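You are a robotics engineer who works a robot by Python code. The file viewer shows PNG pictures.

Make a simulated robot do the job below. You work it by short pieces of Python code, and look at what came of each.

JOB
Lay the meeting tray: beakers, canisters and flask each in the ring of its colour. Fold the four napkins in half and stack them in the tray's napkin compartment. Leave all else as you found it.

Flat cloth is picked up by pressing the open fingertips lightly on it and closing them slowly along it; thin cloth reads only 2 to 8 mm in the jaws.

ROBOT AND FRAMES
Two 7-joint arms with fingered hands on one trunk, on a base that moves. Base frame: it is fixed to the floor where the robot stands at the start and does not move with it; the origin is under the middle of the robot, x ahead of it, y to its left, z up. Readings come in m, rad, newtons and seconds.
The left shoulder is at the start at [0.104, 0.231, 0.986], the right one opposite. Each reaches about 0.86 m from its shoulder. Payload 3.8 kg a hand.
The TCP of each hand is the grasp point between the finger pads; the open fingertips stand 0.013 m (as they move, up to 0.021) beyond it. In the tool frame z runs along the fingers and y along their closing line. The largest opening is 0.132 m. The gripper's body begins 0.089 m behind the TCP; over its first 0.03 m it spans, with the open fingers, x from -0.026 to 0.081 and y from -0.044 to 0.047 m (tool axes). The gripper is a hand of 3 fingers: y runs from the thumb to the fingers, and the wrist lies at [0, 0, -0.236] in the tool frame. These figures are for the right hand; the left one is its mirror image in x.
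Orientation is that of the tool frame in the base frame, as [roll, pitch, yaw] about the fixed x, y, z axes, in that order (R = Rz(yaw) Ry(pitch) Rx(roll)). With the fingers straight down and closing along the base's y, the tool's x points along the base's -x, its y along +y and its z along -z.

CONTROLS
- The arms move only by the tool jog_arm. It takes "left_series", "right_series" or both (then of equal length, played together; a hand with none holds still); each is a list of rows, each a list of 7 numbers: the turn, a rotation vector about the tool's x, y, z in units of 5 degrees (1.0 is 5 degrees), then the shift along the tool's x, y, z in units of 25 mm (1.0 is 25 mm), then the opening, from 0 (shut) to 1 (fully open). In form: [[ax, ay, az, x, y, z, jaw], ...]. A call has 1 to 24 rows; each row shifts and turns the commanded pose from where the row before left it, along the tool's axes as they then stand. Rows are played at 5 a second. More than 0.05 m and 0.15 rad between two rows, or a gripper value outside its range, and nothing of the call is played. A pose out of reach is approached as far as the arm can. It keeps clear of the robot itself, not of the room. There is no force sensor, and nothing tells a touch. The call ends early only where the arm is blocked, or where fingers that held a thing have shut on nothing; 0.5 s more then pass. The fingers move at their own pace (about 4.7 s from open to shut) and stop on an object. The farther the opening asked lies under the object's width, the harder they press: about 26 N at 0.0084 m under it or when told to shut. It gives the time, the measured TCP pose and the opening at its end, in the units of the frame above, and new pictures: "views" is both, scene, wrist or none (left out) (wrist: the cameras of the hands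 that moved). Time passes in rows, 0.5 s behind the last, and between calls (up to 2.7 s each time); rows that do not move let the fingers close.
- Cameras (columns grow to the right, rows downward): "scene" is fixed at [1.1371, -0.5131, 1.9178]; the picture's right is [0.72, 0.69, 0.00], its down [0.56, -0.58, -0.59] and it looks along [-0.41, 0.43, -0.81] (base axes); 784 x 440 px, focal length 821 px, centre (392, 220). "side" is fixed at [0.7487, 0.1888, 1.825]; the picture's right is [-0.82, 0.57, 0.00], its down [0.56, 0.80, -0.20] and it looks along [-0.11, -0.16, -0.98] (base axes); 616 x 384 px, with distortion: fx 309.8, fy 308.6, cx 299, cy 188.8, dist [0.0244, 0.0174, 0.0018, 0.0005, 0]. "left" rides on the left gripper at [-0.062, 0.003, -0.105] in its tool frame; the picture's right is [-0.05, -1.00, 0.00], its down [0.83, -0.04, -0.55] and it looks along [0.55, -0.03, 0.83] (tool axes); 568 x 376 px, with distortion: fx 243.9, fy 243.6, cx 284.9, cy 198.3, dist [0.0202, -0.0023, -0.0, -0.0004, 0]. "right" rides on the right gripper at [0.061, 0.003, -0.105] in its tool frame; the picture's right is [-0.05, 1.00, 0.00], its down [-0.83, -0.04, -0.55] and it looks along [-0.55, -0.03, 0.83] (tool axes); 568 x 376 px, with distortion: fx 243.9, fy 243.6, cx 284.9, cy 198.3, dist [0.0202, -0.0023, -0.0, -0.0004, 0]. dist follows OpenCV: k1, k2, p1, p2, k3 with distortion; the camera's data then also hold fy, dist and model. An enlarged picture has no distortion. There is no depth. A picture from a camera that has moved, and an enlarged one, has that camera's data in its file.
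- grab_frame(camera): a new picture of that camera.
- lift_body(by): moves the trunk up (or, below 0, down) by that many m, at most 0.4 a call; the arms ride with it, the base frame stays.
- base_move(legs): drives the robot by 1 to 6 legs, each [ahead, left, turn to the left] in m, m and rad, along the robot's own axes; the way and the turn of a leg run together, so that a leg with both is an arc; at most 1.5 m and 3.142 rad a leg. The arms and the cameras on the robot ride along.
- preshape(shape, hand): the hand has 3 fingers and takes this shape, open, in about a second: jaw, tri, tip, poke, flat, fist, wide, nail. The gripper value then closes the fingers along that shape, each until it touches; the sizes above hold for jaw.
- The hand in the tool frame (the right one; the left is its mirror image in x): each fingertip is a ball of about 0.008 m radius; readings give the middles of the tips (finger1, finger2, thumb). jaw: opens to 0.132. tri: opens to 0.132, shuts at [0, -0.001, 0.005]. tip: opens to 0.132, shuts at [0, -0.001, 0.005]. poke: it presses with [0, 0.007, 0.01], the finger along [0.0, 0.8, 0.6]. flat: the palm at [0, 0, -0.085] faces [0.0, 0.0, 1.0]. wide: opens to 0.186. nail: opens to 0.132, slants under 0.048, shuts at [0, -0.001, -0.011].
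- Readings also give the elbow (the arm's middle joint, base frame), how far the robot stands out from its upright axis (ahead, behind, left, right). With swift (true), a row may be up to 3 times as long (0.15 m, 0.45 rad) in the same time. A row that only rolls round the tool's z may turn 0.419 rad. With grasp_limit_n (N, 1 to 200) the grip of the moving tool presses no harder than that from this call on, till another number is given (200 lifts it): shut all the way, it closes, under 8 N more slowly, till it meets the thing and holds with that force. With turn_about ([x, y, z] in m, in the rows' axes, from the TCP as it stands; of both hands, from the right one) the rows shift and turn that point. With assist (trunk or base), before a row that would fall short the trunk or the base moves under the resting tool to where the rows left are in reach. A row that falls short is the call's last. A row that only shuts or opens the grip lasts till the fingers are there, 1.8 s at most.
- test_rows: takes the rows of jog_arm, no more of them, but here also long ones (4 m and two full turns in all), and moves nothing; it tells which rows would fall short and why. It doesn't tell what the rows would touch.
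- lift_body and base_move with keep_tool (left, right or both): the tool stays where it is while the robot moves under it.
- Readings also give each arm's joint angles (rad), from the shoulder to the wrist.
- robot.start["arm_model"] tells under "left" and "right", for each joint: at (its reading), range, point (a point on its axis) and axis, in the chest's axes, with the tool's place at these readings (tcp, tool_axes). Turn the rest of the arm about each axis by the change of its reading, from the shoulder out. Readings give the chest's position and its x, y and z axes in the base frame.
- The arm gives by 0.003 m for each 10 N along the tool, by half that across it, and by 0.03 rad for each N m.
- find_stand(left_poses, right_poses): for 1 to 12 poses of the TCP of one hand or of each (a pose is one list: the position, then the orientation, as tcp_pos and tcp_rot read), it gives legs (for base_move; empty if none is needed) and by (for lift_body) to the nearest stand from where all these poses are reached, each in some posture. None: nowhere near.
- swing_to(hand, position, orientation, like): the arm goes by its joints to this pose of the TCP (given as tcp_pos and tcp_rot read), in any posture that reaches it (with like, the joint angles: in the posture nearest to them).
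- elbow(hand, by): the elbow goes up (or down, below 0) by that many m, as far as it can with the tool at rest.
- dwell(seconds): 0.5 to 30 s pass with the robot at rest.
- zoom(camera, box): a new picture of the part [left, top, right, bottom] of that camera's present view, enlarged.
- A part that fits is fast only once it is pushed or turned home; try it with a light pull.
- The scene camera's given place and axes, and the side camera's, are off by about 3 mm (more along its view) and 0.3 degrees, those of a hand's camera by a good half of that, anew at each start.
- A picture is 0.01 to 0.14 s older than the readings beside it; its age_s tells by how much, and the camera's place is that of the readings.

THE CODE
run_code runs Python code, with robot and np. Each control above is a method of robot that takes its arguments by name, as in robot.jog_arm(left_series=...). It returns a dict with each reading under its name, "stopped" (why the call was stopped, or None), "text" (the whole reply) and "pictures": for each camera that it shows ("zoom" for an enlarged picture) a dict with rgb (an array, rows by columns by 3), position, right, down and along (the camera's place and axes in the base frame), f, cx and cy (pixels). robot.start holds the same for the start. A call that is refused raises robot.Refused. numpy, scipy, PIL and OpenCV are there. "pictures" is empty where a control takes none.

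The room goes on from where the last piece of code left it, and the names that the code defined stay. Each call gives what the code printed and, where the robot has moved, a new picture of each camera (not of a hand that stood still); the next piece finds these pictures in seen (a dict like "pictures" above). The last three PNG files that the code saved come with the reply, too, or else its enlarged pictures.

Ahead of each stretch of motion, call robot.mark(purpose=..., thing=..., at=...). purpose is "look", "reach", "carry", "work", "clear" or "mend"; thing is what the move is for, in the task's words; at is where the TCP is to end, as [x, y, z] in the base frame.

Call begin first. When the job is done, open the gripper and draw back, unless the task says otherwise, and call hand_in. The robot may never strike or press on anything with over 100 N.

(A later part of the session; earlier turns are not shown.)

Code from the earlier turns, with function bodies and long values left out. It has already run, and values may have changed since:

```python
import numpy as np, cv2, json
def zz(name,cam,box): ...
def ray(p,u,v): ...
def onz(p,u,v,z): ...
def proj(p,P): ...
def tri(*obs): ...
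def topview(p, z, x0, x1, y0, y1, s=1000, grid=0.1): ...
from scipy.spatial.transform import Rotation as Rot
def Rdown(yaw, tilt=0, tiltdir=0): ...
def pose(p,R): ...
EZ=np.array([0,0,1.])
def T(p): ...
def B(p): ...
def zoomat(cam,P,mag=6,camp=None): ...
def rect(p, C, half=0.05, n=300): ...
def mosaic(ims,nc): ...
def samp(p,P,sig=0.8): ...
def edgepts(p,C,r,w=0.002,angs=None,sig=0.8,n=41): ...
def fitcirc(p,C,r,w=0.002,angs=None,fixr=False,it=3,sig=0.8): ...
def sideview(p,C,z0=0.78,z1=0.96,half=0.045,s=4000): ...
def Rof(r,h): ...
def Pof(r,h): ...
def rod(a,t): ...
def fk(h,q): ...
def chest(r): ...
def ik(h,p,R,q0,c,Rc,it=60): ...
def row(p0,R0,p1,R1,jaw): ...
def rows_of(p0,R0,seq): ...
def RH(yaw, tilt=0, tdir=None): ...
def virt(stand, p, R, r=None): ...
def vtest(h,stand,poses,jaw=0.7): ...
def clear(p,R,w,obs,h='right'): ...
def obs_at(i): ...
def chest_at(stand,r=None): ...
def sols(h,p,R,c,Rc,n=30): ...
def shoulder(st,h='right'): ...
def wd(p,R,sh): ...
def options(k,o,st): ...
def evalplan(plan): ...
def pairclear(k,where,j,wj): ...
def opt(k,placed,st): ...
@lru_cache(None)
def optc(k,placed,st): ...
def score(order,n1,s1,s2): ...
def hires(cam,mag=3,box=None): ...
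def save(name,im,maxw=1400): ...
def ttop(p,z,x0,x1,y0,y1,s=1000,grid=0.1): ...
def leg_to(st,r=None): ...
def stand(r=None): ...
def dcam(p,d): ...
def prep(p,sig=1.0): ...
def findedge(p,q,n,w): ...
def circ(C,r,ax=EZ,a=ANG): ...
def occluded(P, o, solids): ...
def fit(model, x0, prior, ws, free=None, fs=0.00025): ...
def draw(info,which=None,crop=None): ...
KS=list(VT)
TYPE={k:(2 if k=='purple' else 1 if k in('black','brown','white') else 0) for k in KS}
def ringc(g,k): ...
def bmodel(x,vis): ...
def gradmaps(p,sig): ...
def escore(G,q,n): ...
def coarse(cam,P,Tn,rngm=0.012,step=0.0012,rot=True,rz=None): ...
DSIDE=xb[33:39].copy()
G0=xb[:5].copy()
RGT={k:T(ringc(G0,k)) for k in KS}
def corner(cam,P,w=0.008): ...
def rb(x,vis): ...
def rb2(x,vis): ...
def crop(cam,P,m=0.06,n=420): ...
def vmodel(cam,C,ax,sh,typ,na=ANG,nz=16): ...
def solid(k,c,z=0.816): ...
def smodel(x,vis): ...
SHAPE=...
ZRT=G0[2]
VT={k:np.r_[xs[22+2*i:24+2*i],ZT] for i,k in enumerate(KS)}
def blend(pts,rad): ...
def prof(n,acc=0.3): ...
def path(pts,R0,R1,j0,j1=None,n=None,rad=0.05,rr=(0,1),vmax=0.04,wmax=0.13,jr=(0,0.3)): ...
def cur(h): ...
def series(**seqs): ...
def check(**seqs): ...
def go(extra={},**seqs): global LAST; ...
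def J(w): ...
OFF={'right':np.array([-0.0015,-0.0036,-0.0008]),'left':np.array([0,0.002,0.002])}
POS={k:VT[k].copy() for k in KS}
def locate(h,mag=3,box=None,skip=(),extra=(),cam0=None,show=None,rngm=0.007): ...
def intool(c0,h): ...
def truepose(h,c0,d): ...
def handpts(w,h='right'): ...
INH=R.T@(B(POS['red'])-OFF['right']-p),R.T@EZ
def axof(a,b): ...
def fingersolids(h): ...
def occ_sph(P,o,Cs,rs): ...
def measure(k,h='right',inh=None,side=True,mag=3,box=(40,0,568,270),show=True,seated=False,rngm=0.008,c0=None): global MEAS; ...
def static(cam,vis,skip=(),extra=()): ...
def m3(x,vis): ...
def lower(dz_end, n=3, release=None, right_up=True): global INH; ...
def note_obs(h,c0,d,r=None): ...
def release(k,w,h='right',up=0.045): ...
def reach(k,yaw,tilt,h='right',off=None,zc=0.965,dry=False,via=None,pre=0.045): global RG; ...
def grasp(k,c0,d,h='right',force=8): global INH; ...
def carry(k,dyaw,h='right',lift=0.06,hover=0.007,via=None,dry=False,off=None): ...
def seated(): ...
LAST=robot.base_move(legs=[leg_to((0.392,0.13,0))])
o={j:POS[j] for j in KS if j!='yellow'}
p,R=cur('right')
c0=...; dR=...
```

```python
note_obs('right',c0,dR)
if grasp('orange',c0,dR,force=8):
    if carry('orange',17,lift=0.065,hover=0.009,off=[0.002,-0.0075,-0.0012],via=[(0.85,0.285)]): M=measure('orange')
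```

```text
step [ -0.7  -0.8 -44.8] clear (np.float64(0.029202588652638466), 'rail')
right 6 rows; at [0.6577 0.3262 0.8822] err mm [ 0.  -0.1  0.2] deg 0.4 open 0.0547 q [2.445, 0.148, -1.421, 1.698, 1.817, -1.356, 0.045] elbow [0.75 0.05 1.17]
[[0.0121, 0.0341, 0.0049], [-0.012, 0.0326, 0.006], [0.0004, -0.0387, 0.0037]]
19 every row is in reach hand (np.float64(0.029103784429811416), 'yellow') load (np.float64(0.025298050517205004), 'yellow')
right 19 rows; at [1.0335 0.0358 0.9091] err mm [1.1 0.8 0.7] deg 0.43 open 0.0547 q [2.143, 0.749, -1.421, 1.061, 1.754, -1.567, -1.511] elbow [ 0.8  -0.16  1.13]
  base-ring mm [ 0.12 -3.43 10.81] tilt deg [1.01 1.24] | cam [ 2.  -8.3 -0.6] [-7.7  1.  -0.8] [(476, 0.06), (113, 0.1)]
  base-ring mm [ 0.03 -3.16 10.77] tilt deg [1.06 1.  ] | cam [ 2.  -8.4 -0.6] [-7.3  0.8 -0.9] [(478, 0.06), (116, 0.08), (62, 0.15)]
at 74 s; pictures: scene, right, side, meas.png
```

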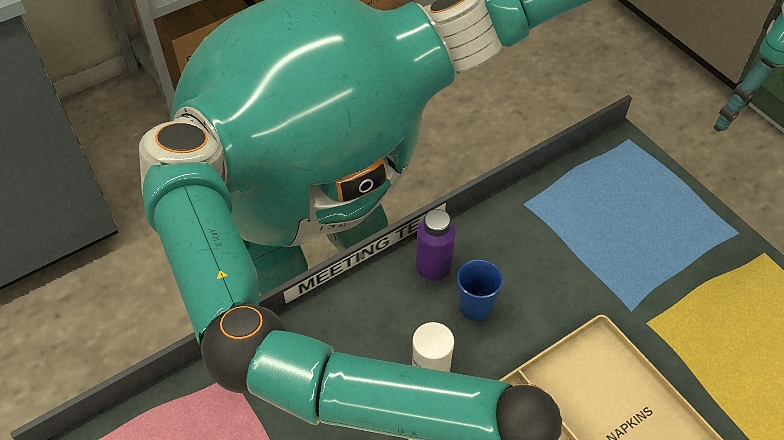

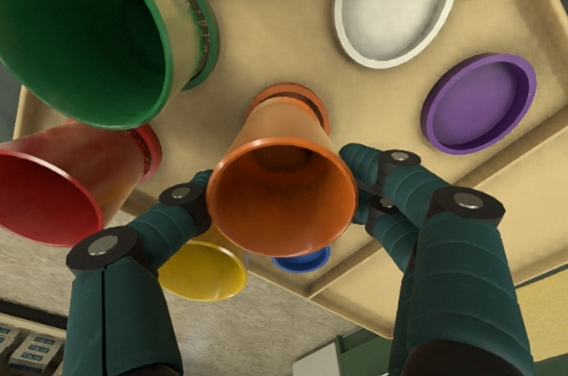

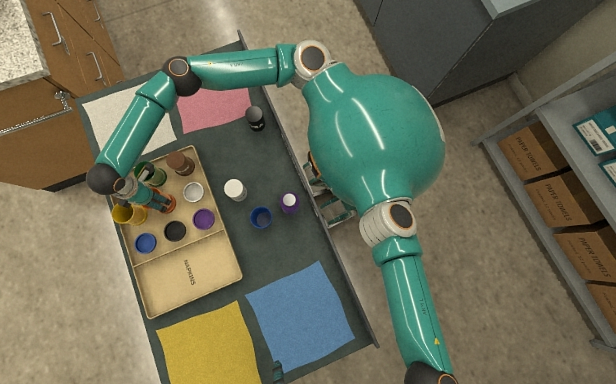

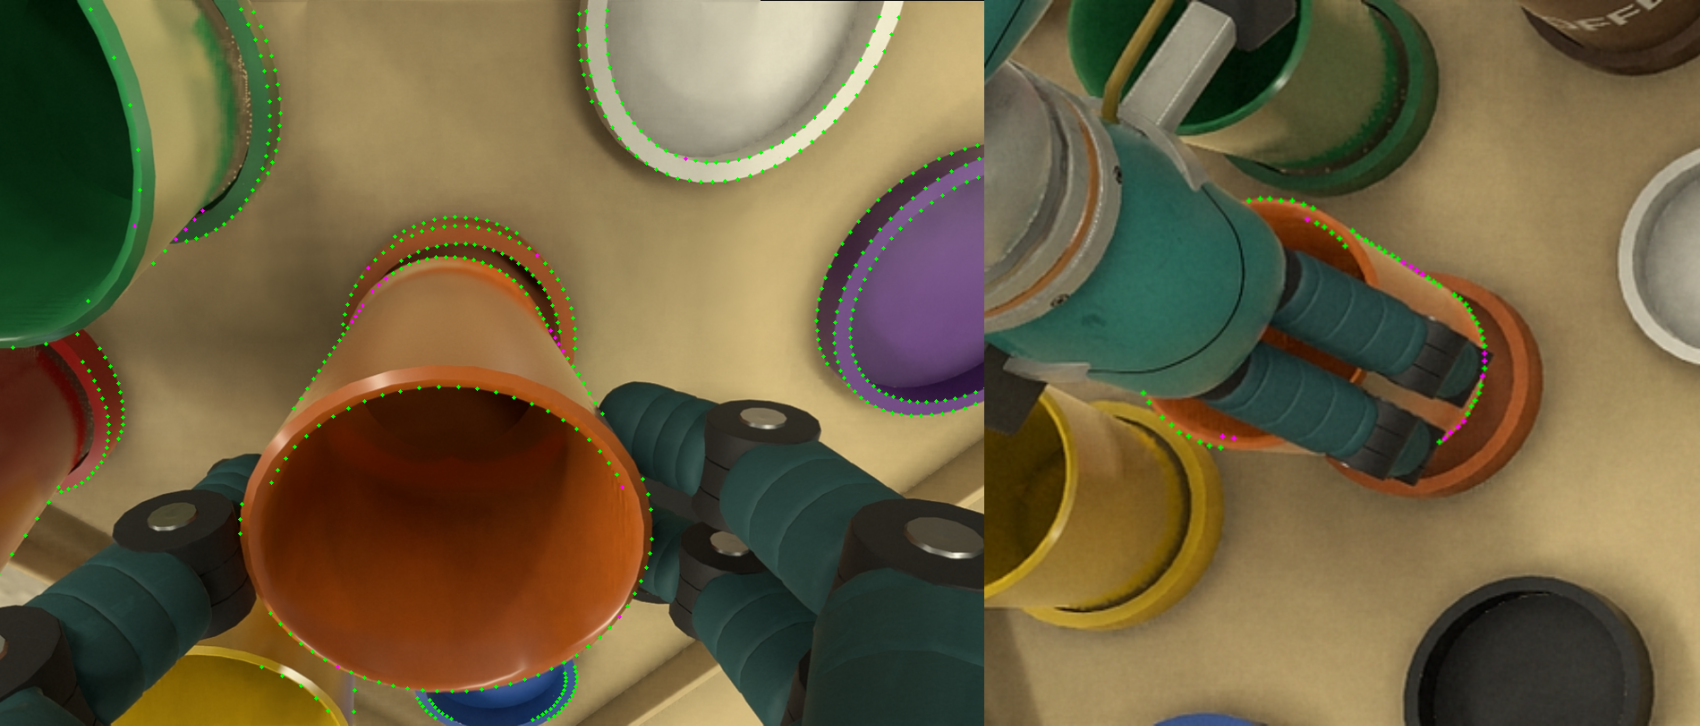

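```python
note_obs('right',MEAS['c0'],MEAS['x'])
lower(-0.0111,3)
M=measure('orange',rngm=0.002,seated=True)
p,R=cur('right');print(clear(p+OFF['right'],R,0.080,{j:POS[j] for j in KS if j!='orange'}))
if seated():
    release('orange',0.080)
    if reach('white',42,3,off=[0.004,-0.004,-0.001],zc=0.96): c0,cR,dR=locate('right',3,(0,0,568,300),show='t1')
```

```text
move mm [ -1.22   2.03 -21.86] turn [ 1.   -1.06  0.  ]
right 5 rows; at [1.0315 0.0384 0.8876] err mm [-0.9  0.6  0.4] deg 0.52 open 0.0547 q [2.1, 0.773, -1.412, 1.133, 1.728, -1.503, -1.484] elbow [ 0.8  -0.17  1.12]
  base-ring mm [ -0.31   0.45 -11.  ] tilt deg [-0.03  0.24] | cam [ 2.1 -8.3 -0.7] [-8.3 -0.4 -0.8] [(440, 0.05), (89, 0.05)]
  base-ring mm [ -0.25   0.52 -11.01] tilt deg [-0.1   0.17] | cam [ 2.  -8.4 -0.7] [-8.  -0.7 -0.8] [(441, 0.05), (90, 0.06), (23, 0.14)]
(np.float64(0.022232639811622133), 'green')
right 4 rows; at [1.0316 0.0382 0.9321] err mm [ 0.1 -0.2 -0.5] deg 0.11 open 0.0794 q [2.159, 0.773, -1.377, 1.093, 1.747, -1.585, -1.501] elbow [ 0.79 -0.17  1.14]
9 every row is in reach path clear (np.float64(0.016823731512592574), 'white')
right 9 rows; at [0.8017 0.0915 0.9259] err mm [0.2 1.6 0.9] deg 0.15 open 0.0805 q [2.229, 0.955, -1.356, 2.059, 1.822, -1.484, -0.707] elbow [ 0.77 -0.22  1.17]
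cam right shift(table) mm [ 2.8  -4.42 -1.44] rot mrad [-7.3 -6.4 -0.8] n 753 med 0.059 in 0.99
at 80 s; pictures: scene, right, side, meas.png, t1.png
```

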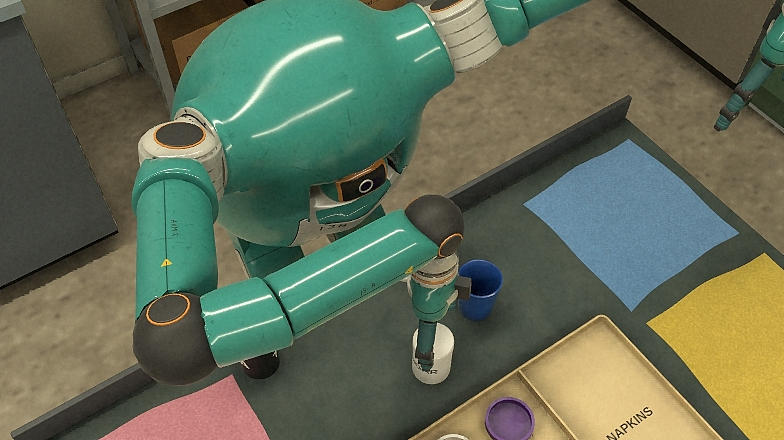

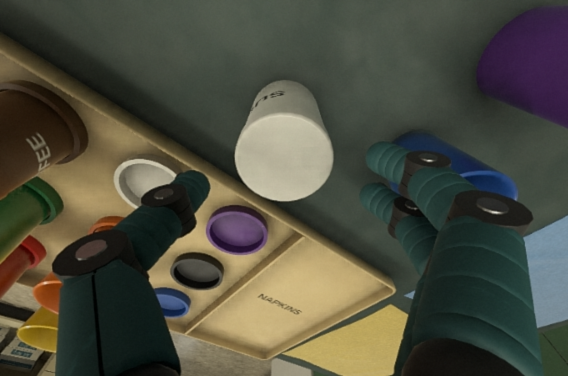

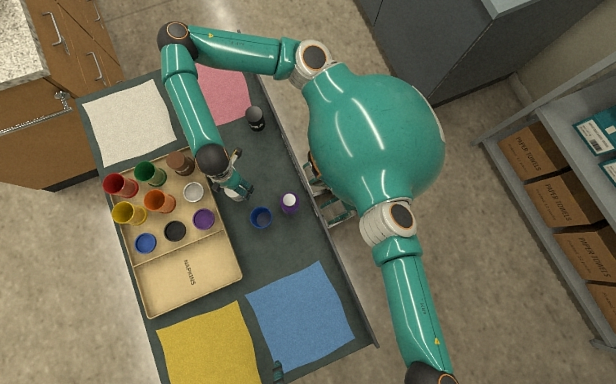

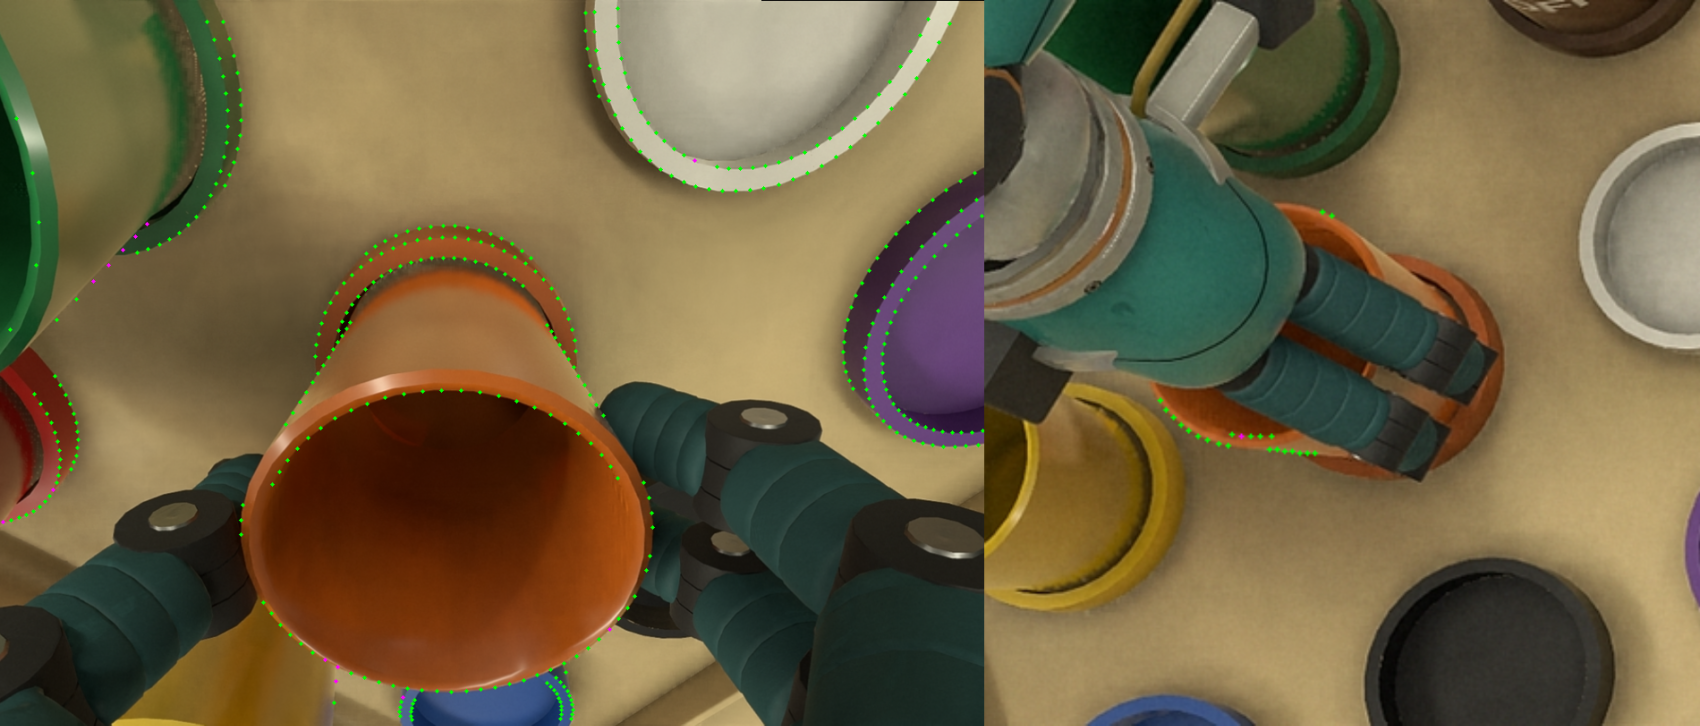

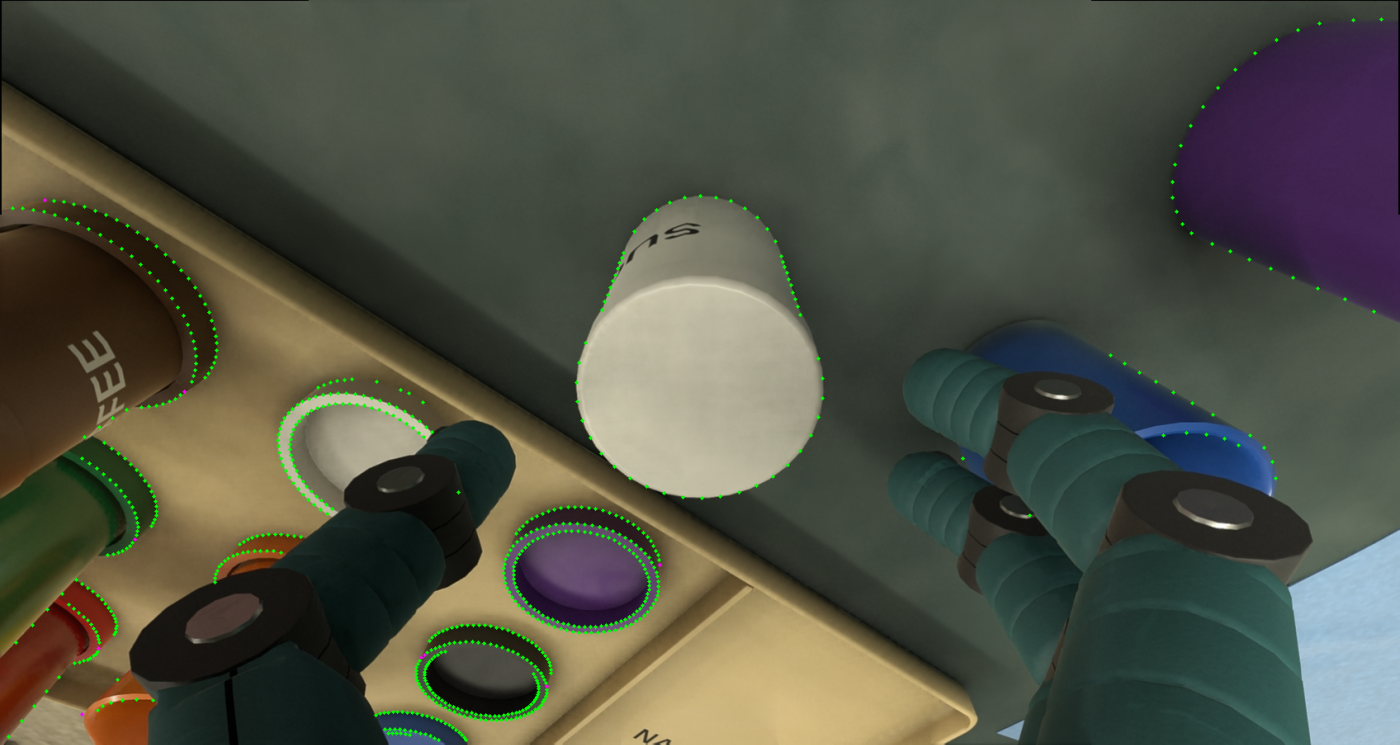

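```python
note_obs('right',c0,dR)
if grasp('white',c0,dR,force=12):
    if carry('white',0,lift=0.06,hover=0.007,off=[0.002,-0.0065,-0.0012]): M=measure('white')
```

```text
step [  0.4  -0.4 -45.5] clear (np.float64(0.027793532684905486), 'blue')
right 6 rows; at [0.8026 0.0907 0.8803] err mm [ 0.5 -0.4 -0.1] deg 0.29 open 0.0487 q [2.157, 0.939, -1.414, 2.084, 1.728, -1.415, -0.689] elbow [ 0.78 -0.22  1.15]
[[0.012, 0.0319, 0.0055], [-0.0127, 0.0308, 0.0048], [0.0002, -0.0333, 0.0042]]
7 every row is in reach hand (np.float64(0.03247073587819853), 'orange') load (np.float64(0.03236638473438694), 'orange')
right 7 rows; at [0.9364 0.034  0.9034] err mm [-0.2 -0.   0.2] deg 0.3 open 0.0486 q [2.112, 0.979, -1.384, 1.628, 1.759, -1.51, -1.187] elbow [ 0.77 -0.23  1.14]
  base-ring mm [-2.33 -2.15  7.39] tilt deg [2.42 0.47] | cam [ 2.4 -6.8 -1. ] [-9.1 -1.8 -0.1] [(189, 0.06), (90, 0.11)]
  base-ring mm [-2.23 -2.08  7.31] tilt deg [1.96 0.21] | cam [ 2.1 -6.9 -1.4] [-8.9 -3.9  0.1] [(191, 0.06), (86, 0.11), (44, 0.51)]
at 85 s; pictures: scene, right, side, meas.png
```

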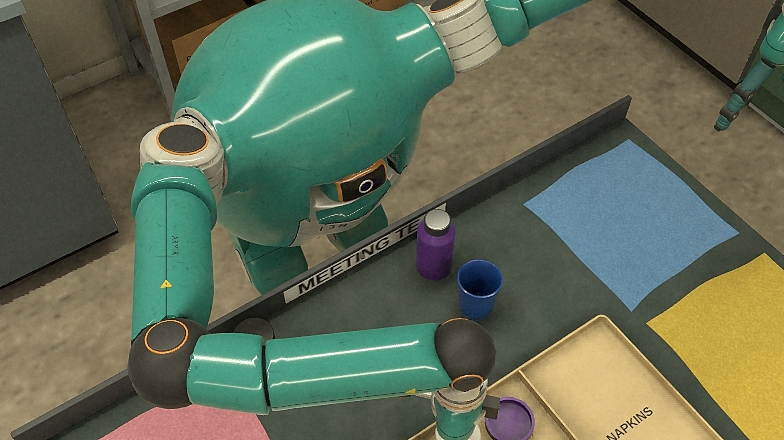

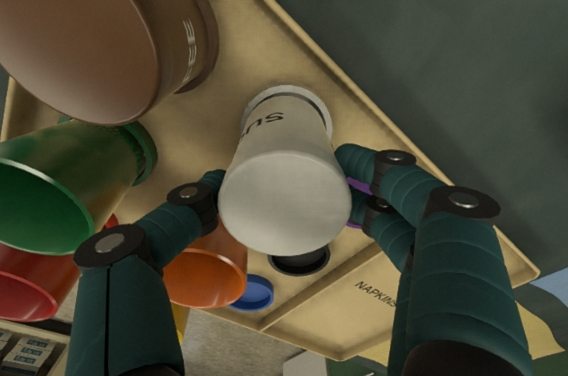

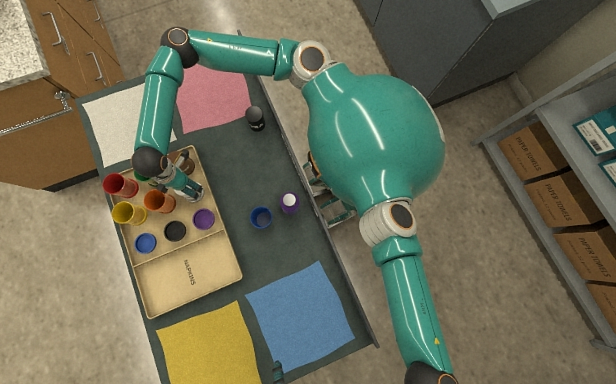

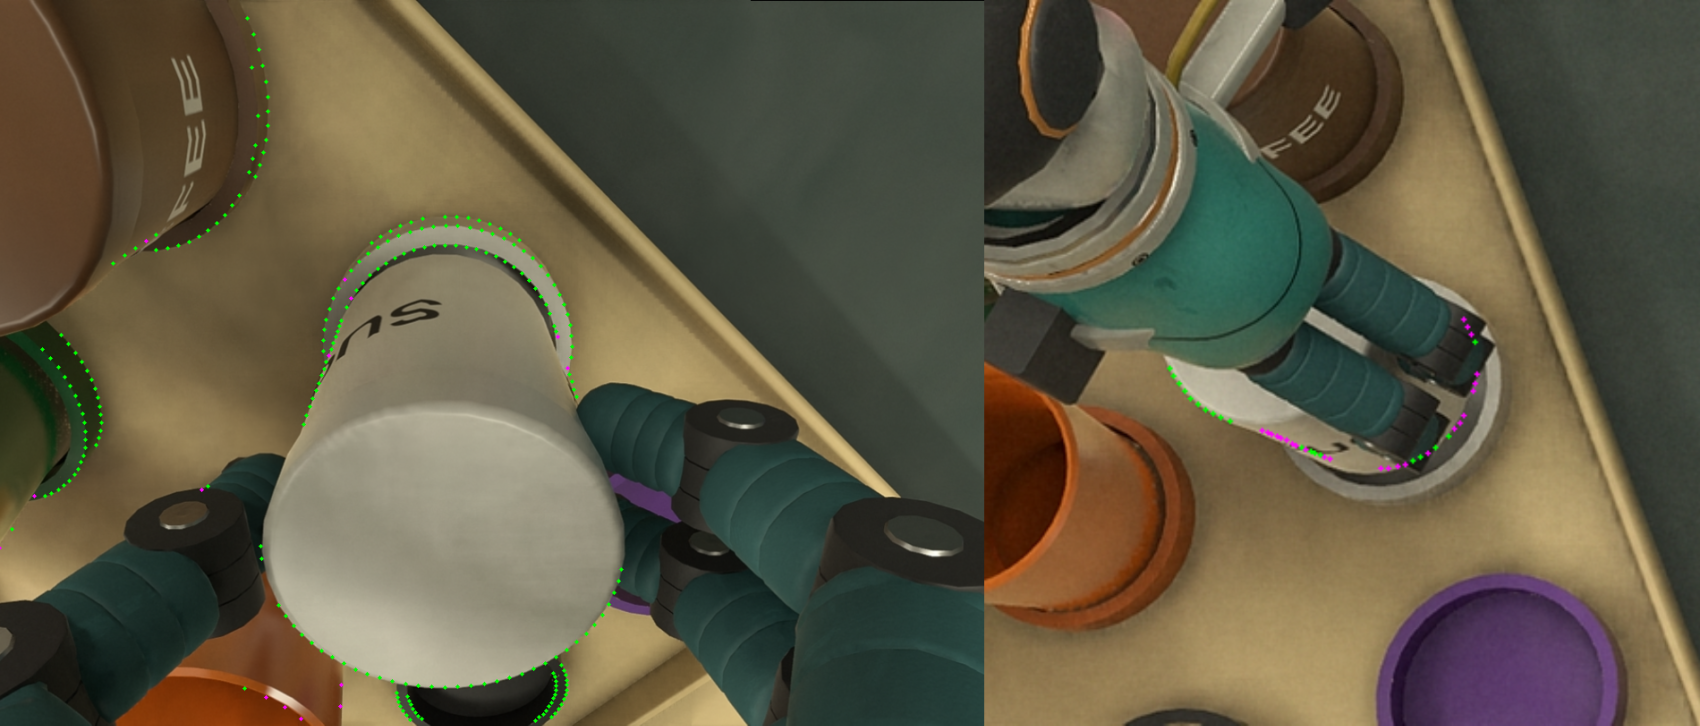

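```python
note_obs('right',MEAS['c0'],MEAS['x'])
MEAS['ax']=axof(np.radians(2.2),np.radians(0.35))
lower(0.0018,2)
M=measure('white',rngm=0.002,box=(0,0,568,330))
```

```text
move mm [-0.15  1.7  -5.47] turn [ 0.35 -2.2   0.  ]
right 2 rows; at [0.9363 0.0358 0.8977] err mm [ 0.1  0.  -0.2] deg 0.35 open 0.0486 q [2.105, 0.99, -1.389, 1.674, 1.717, -1.478, -1.152] elbow [ 0.77 -0.23  1.13]
  base-ring mm [2.88 0.22 2.09] tilt deg [-2.26 -0.43] | cam [ 2.6 -7.1 -0.8] [-9.3 -1.4 -1. ] [(404, 0.06), (89, 0.05)]
  base-ring mm [2.96 0.19 1.9 ] tilt deg [-2.04 -0.22] | cam [ 2.6 -7.1 -0.7] [-9.3 -1.2 -1. ] [(402, 0.07), (89, 0.05), (47, 0.19)]
at 86 s; pictures: scene, right, side, meas.png
```

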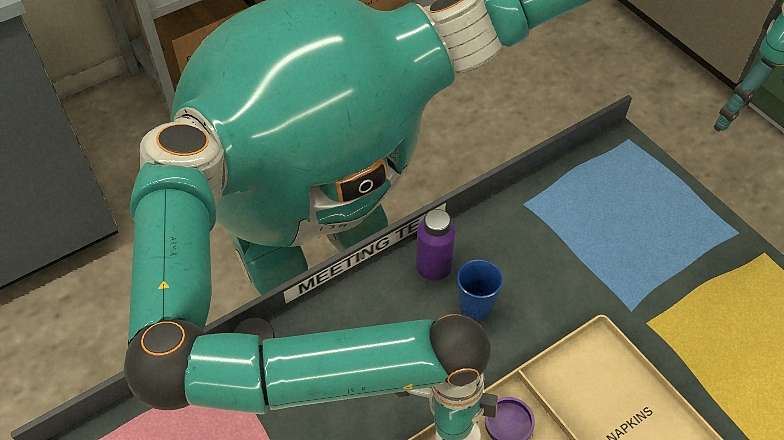

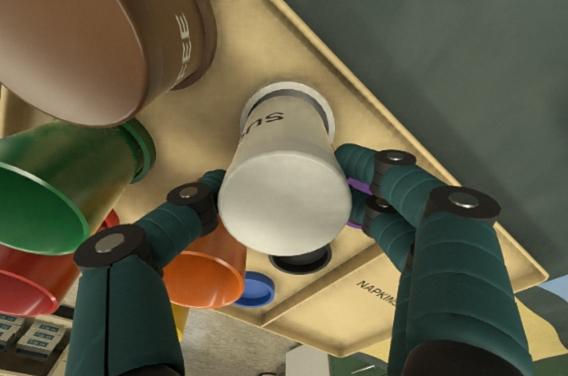

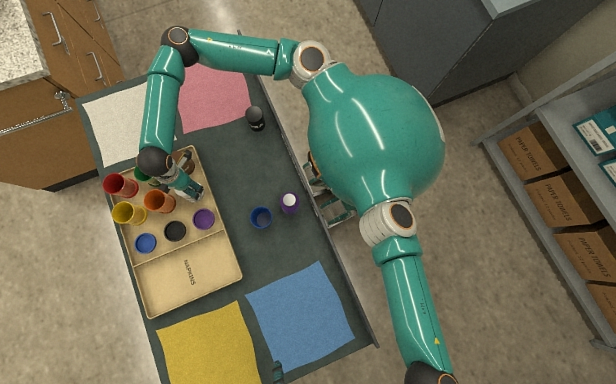

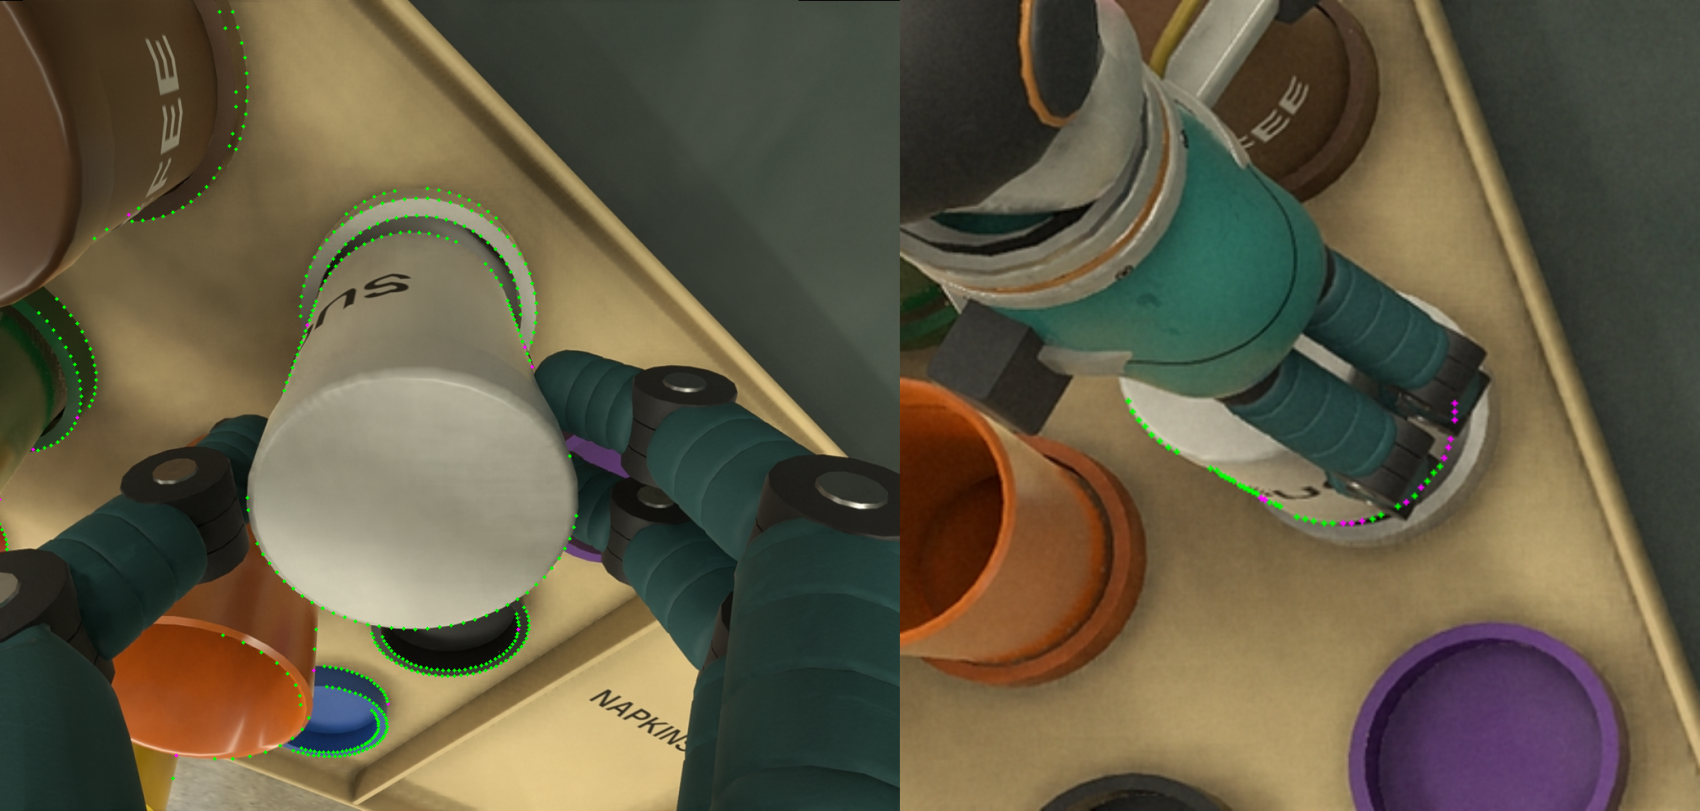

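```python
lower(0.0012,2)
M=measure('white',rngm=0.002,box=(0,0,568,330))
save('t1',robot.zoom(camera='right',box=[225,70,350,153])['pictures']['zoom'])
```

```text
move mm [-0.75  0.05 -0.63] turn [-0.22  2.04  0.  ]
right 2 rows; at [0.9362 0.0359 0.8967] err mm [ 0.6  0.1 -0.4] deg 0.18 open 0.0486 q [2.119, 0.977, -1.41, 1.637, 1.756, -1.484, -1.178] elbow [ 0.77 -0.23  1.14]
  base-ring mm [-1.51 -1.04  0.83] tilt deg [2.17 1.52] | cam [ 2.4 -7.1 -1. ] [-7.4 -2.3 -0.7] [(378, 0.07), (95, 0.11)]
  base-ring mm [-1.48 -1.07  0.89] tilt deg [2.11 1.47] | cam [ 2.4 -7.1 -1. ] [-7.4 -2.3 -0.7] [(380, 0.07), (93, 0.11), (30, 0.27)]
at 86 s; pictures: scene, side, meas.png, t1.png
```

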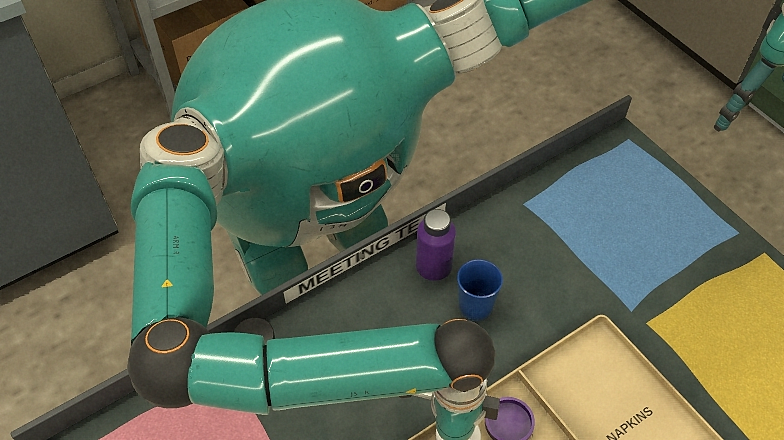

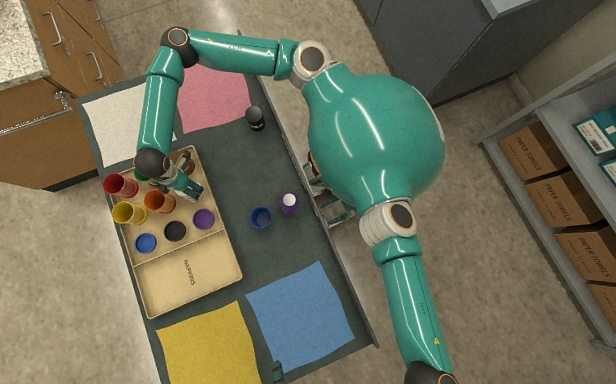

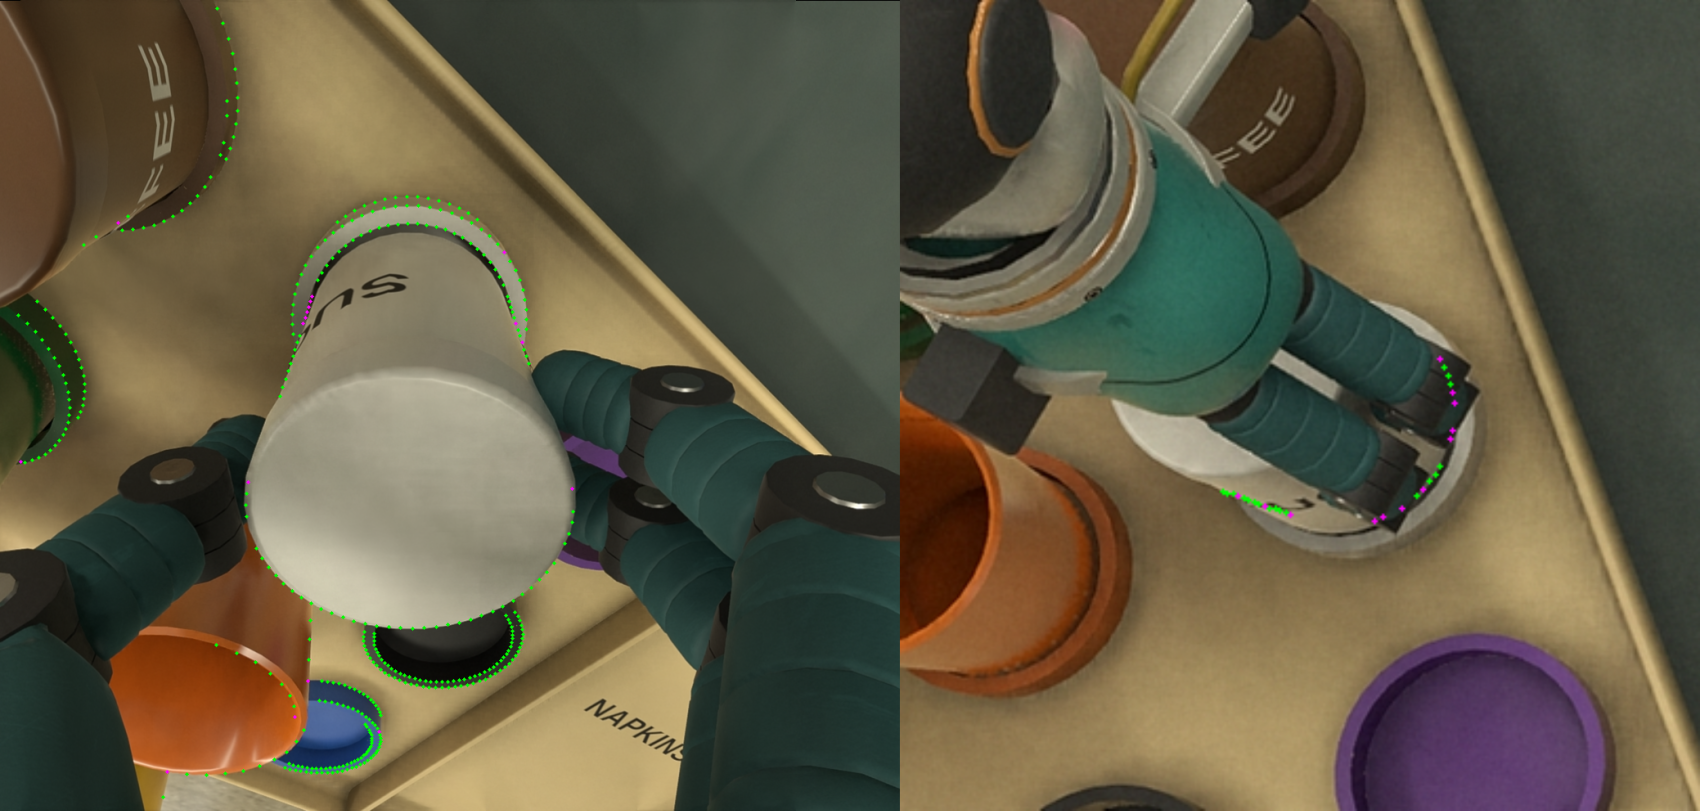

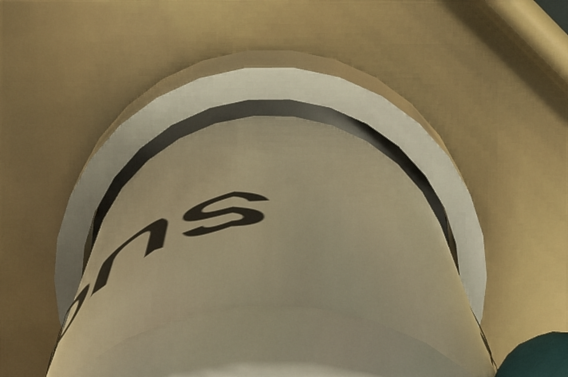

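```python
def measure(k,h='right',inh=None,side=True,mag=3,box=(0,0,568,330),show=True,seated=False,rngm=0.006,c0=None):
    global MEAS
    p,R=cur(h);inh=inh or INH;C=p+OFF[h]+R@inh[0];ax=R@inh[1];ty=TYPE[k];sh=SHAPE[ty]
    c0=prep(c0 or hires(h,mag,box));c1=dcam(c0,np.r_[OFF[h],0,0,0])
    FS,FR=fingersolids(h)
    P,Tn,v=vmodel(c1,C,ax,sh,ty);v=v&~occ_sph(P,c1['position'],FS,FR*0.9);v[:72]=False
    dv=coarse(c1,P[v],Tn[v],0.004,0.0008,rot=False);C=C-dv[:3]
    def m1(x,vis):
        P,Tn,v=vmodel(c1,x[:3],axof(*x[3:]),sh,ty)
        if vis and (seated or not base): v[:72]=False
        if vis: v&=(P-x[:3])@EZ>(0.012 if (seated or not base) else -1)
        return [(c1,P,Tn,v&~occ_sph(P,c1['position'],FS,FR*0.9) if vis else None)]
    x0=np.r_[C,T(ax)[:2]];base=False;pr1=lambda x:(x-x0)/[.003,.003,.003,.012,.012]
    x1,_=fit(m1,x0,pr1,[0.002,0.0012,0.0008]);a_=x1.copy()
    base=True;x1,_=fit(m1,x1,pr1,[0.0009,0.0006]);print('  tilt: expected',np.degrees(x0[3:]).round(2),'no base',np.degrees(a_[3:]).round(2),'with base',np.degrees(x1[3:]).round(2))
    C=x1[:3];ax=axof(*x1[3:])
    sol=(C,ax,sh[5],sh[0]+0.0008,sh[4]+0.001 if ty!=2 else 0.030)
    P,Tn,v=static(c1,True,(k,),[sol]);v=v&~occ_sph(P,c1['position'],FS,FR*1.1)
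    d=coarse(c1,P[v],Tn[v],rngm,0.001,rot=False);d0=np.r_[OFF[h],0,0,0]
    def m0(x,vis):
        c=dcam(c0,x);Q=Rot.from_rotvec(x[3:]).as_matrix();s_=(c['position']+Q@(C-c1['position']),Q@ax)+sol[2:]
        P,Tn,v=static(c,vis,(k,),[s_]);return [(c,P,Tn,v&~occ_sph(P,c['position'],FS,FR*1.1) if vis else None)]
    xc,_=fit(m0,d+d0,lambda x:(x-d0)/np.array([.004]*3+[.008]*3),[0.002,0.0012,0.0008])
    Q=Rot.from_rotvec(xc[3:]).as_matrix();C=c0['position']+xc[:3]+Q@(C-c1['position']);ax=Q@ax
    cs=prep(dcam(zoomat('side',C+EZ*0.03,6),DSIDE),1.0) if side else None
    def m2(x,vis):
        c=dcam(c0,x[:6]);Cv=x[6:9];a=axof(*x[9:11]);s_=(Cv,a)+sol[2:]
        P,Tn,v=static(c,vis,(k,),[s_]);out=[(c,P,Tn,v&~occ_sph(P,c['position'],FS,FR*1.1) if vis else None)]
        for cc in[c]+([cs] if cs is not None and use_side else []):
            P,Tn,v=vmodel(cc,Cv,a,sh,ty)
            if vis:
                v=v&~occ_sph(P,cc['position'],FS,FR*(0.9 if cc is c else 1.3))&~occluded(P,cc['position'],[solid(j,POS[j],POS[j][2]) for j in KS if j!=k])
                if seated: v&=P[:,2]>ZRT+0.003
            out.append((cc,P,Tn,v))
        return out
    x0=np.r_[xc,C,T(ax)[:2]];xp=x0.copy();xp[:6]=d0
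    pr=lambda x:(x-xp)/np.array([.004]*3+[.008]*3+[.01]*3+[.02]*2)
    use_side=False;x,info=fit(m2,x0,pr,[0.0006])
    rc=ringc(G0,k);rep=lambda x:print('  base-ring mm',(T(x[6:9]-rc)*1000).round(2),'tilt deg',np.degrees(x[9:11]).round(2),'| cam',(T(x[:3])*1000).round(1),(T(x[3:6])*1000).round(1),[(int(ok.sum()),round(float(np.median(abs(e)))*1000,2)) for c,P,ok,e in info if ok.any()])
    rep(x)
    if side:
        use_side=True;x,info=fit(m2,x,pr,[0.0007]);rep(x)
    if show:
        im=draw(info[:2]);q=proj(info[0][0],x[6:9]+EZ*0.035)[0];l=int(max(0,q[0]-330));t=int(max(0,q[1]-330));a=im[t:t+760,l:l+660]
        big=cv2.resize(c0['rgb'],None,fx=2,fy=2,interpolation=cv2.INTER_CUBIC)
        for (cam,P,ok,e),col in zip(info[:2],((0,255,255),(255,0,0))):
            for u,v in proj(cam,P[ok]): cv2.circle(big,(int(2*u+1),int(2*v+1)),2,col,-1)
        q=proj(info[0][0],x[6:9])[0];l=int(max(0,2*q[0]-400));t=int(max(0,2*q[1]-420));b=big[t:t+a.shape[0],l:l+800]
        save('meas',np.hstack([a[:b.shape[0]],b]),1500)
    MEAS=dict(k=k,h=h,c0=c0,x=x,C=x[6:9].copy(),ax=axof(*x[9:11]),cs=cs)
    return MEAS
M=measure('white',rngm=0.002,c0=MEAS['c0'])
```

```text
tilt: expected [-0.12 -0.13] no base [ 0.01 -0.73] with base [-0.15 -0.79]
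  base-ring mm [0.45 0.44 1.1 ] tilt deg [-0.31 -0.38] | cam [ 2.4 -7.1 -1.1] [-7.5 -2.5 -0.7] [(403, 0.06), (88, 0.04)]
  base-ring mm [0.45 0.43 1.09] tilt deg [-0.29 -0.36] | cam [ 2.4 -7.1 -1. ] [-7.4 -2.4 -0.7] [(405, 0.06), (89, 0.03), (35, 0.18)]
at 86 s; pictures: meas.png
```

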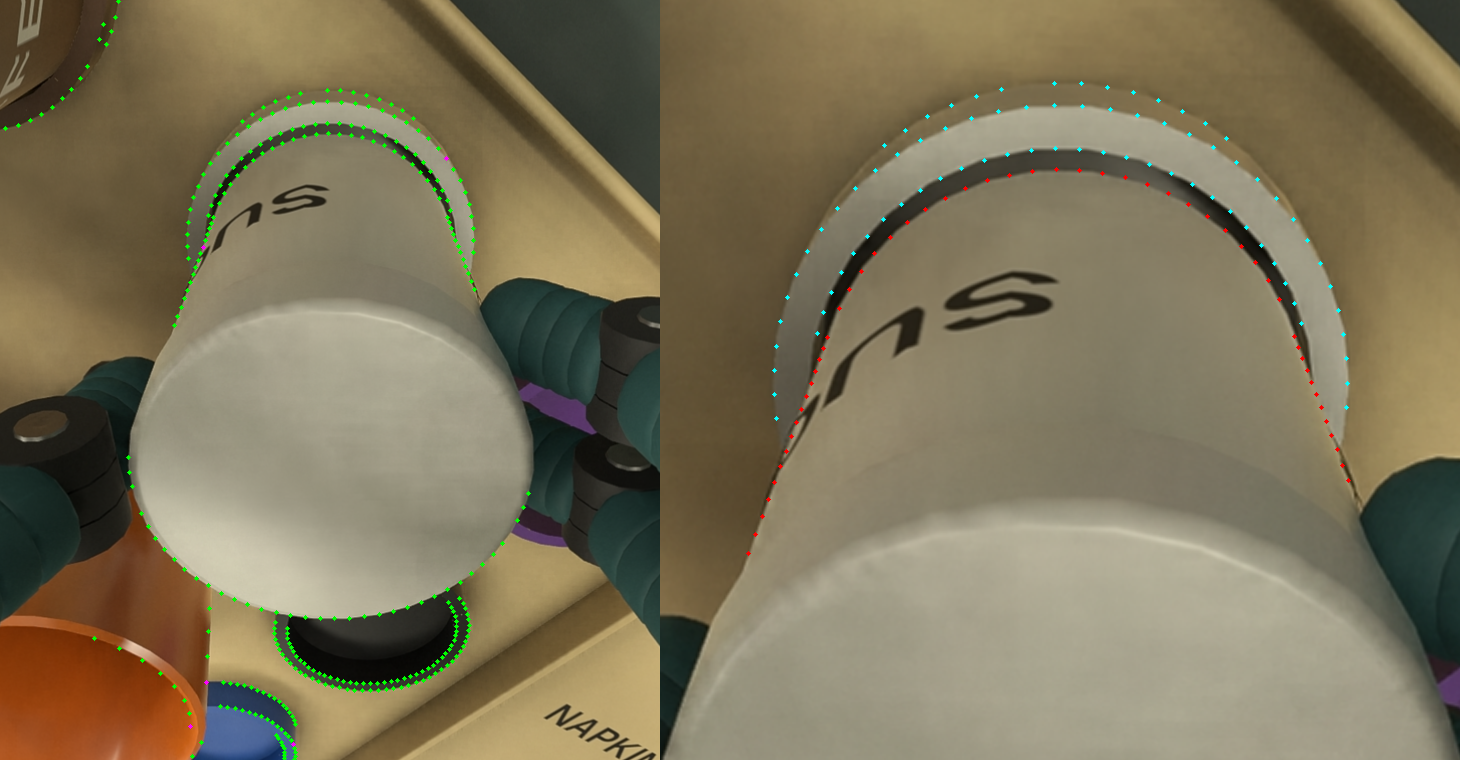

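```python
lower(-0.0111,3)
M=measure('white',rngm=0.002,seated=True)
if seated():
    release('white',0.074)
    o={j:POS[j] for j in KS if j!='purple'}
    print([(y,round(1000*clear(B([*POS['purple'][:2],0.892]),RH(y,0),0.079,o)[0]),round(1000*clear(B([*RGT['purple'][:2],0.897]),RH(y,0),0.074,o)[0])) for y in range(-40,61,10)])
    if reach('purple',35,0,off=[0.004,-0.001,-0.001],zc=0.985): c0,cR,dR=locate('right',3,(0,0,568,300),show='t1')
```

```text
move mm [ -0.45  -0.43 -12.19] turn [0. 0. 0.]
right 4 rows; at [0.9349 0.0359 0.8852] err mm [-0.9  0.4  0.7] deg 0.11 open 0.0486 q [2.1, 0.976, -1.415, 1.649, 1.738, -1.468, -1.171] elbow [ 0.77 -0.23  1.13]
  tilt: expected [-0.29 -0.36] no base [-0.   -0.58] with base [-0.   -0.58]
  base-ring mm [ -1.02  -0.04 -10.71] tilt deg [-0.03 -0.05] | cam [ 2.5 -7.  -0.7] [-9.1 -0.8 -0.8] [(379, 0.06), (60, 0.04)]
  base-ring mm [ -0.95   0.02 -10.79] tilt deg [-0.03 -0.05] | cam [ 2.5 -7.  -0.7] [-9.2 -1.  -0.8] [(385, 0.06), (60, 0.05), (18, 0.15)]
right 4 rows; at [0.9353 0.0354 0.9296] err mm [ 0.4 -0.4 -0.6] deg 0.13 open 0.0736 q [2.157, 0.983, -1.37, 1.616, 1.791, -1.552, -1.187] elbow [ 0.77 -0.23  1.15]
[(-40, 16, 29), (-30, 25, 22), (-20, 33, 16), (-10, 42, 13), (0, 51, 11), (10, 46, 13), (20, 40, 17), (30, 35, 22), (40, 31, 29), (50, 28, 37), (60, 20, 45)]
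12 every row is in reach path clear (np.float64(0.016819363689246344), 'purple')
right 12 rows; at [0.6605 0.1946 0.9685] err mm [-0.1  0.2  0.5] deg 0.15 open 0.0787 q [2.503, 0.586, -1.302, 2.075, 2.04, -1.436, -0.155] elbow [ 0.77 -0.08  1.23]
cam right shift(table) mm [ 4.14 -1.72 -0.61] rot mrad [-2.  -5.9  1.8] n 234 med 0.102 in 0.91
at 92 s; pictures: scene, right, side, meas.png, t1.png
```

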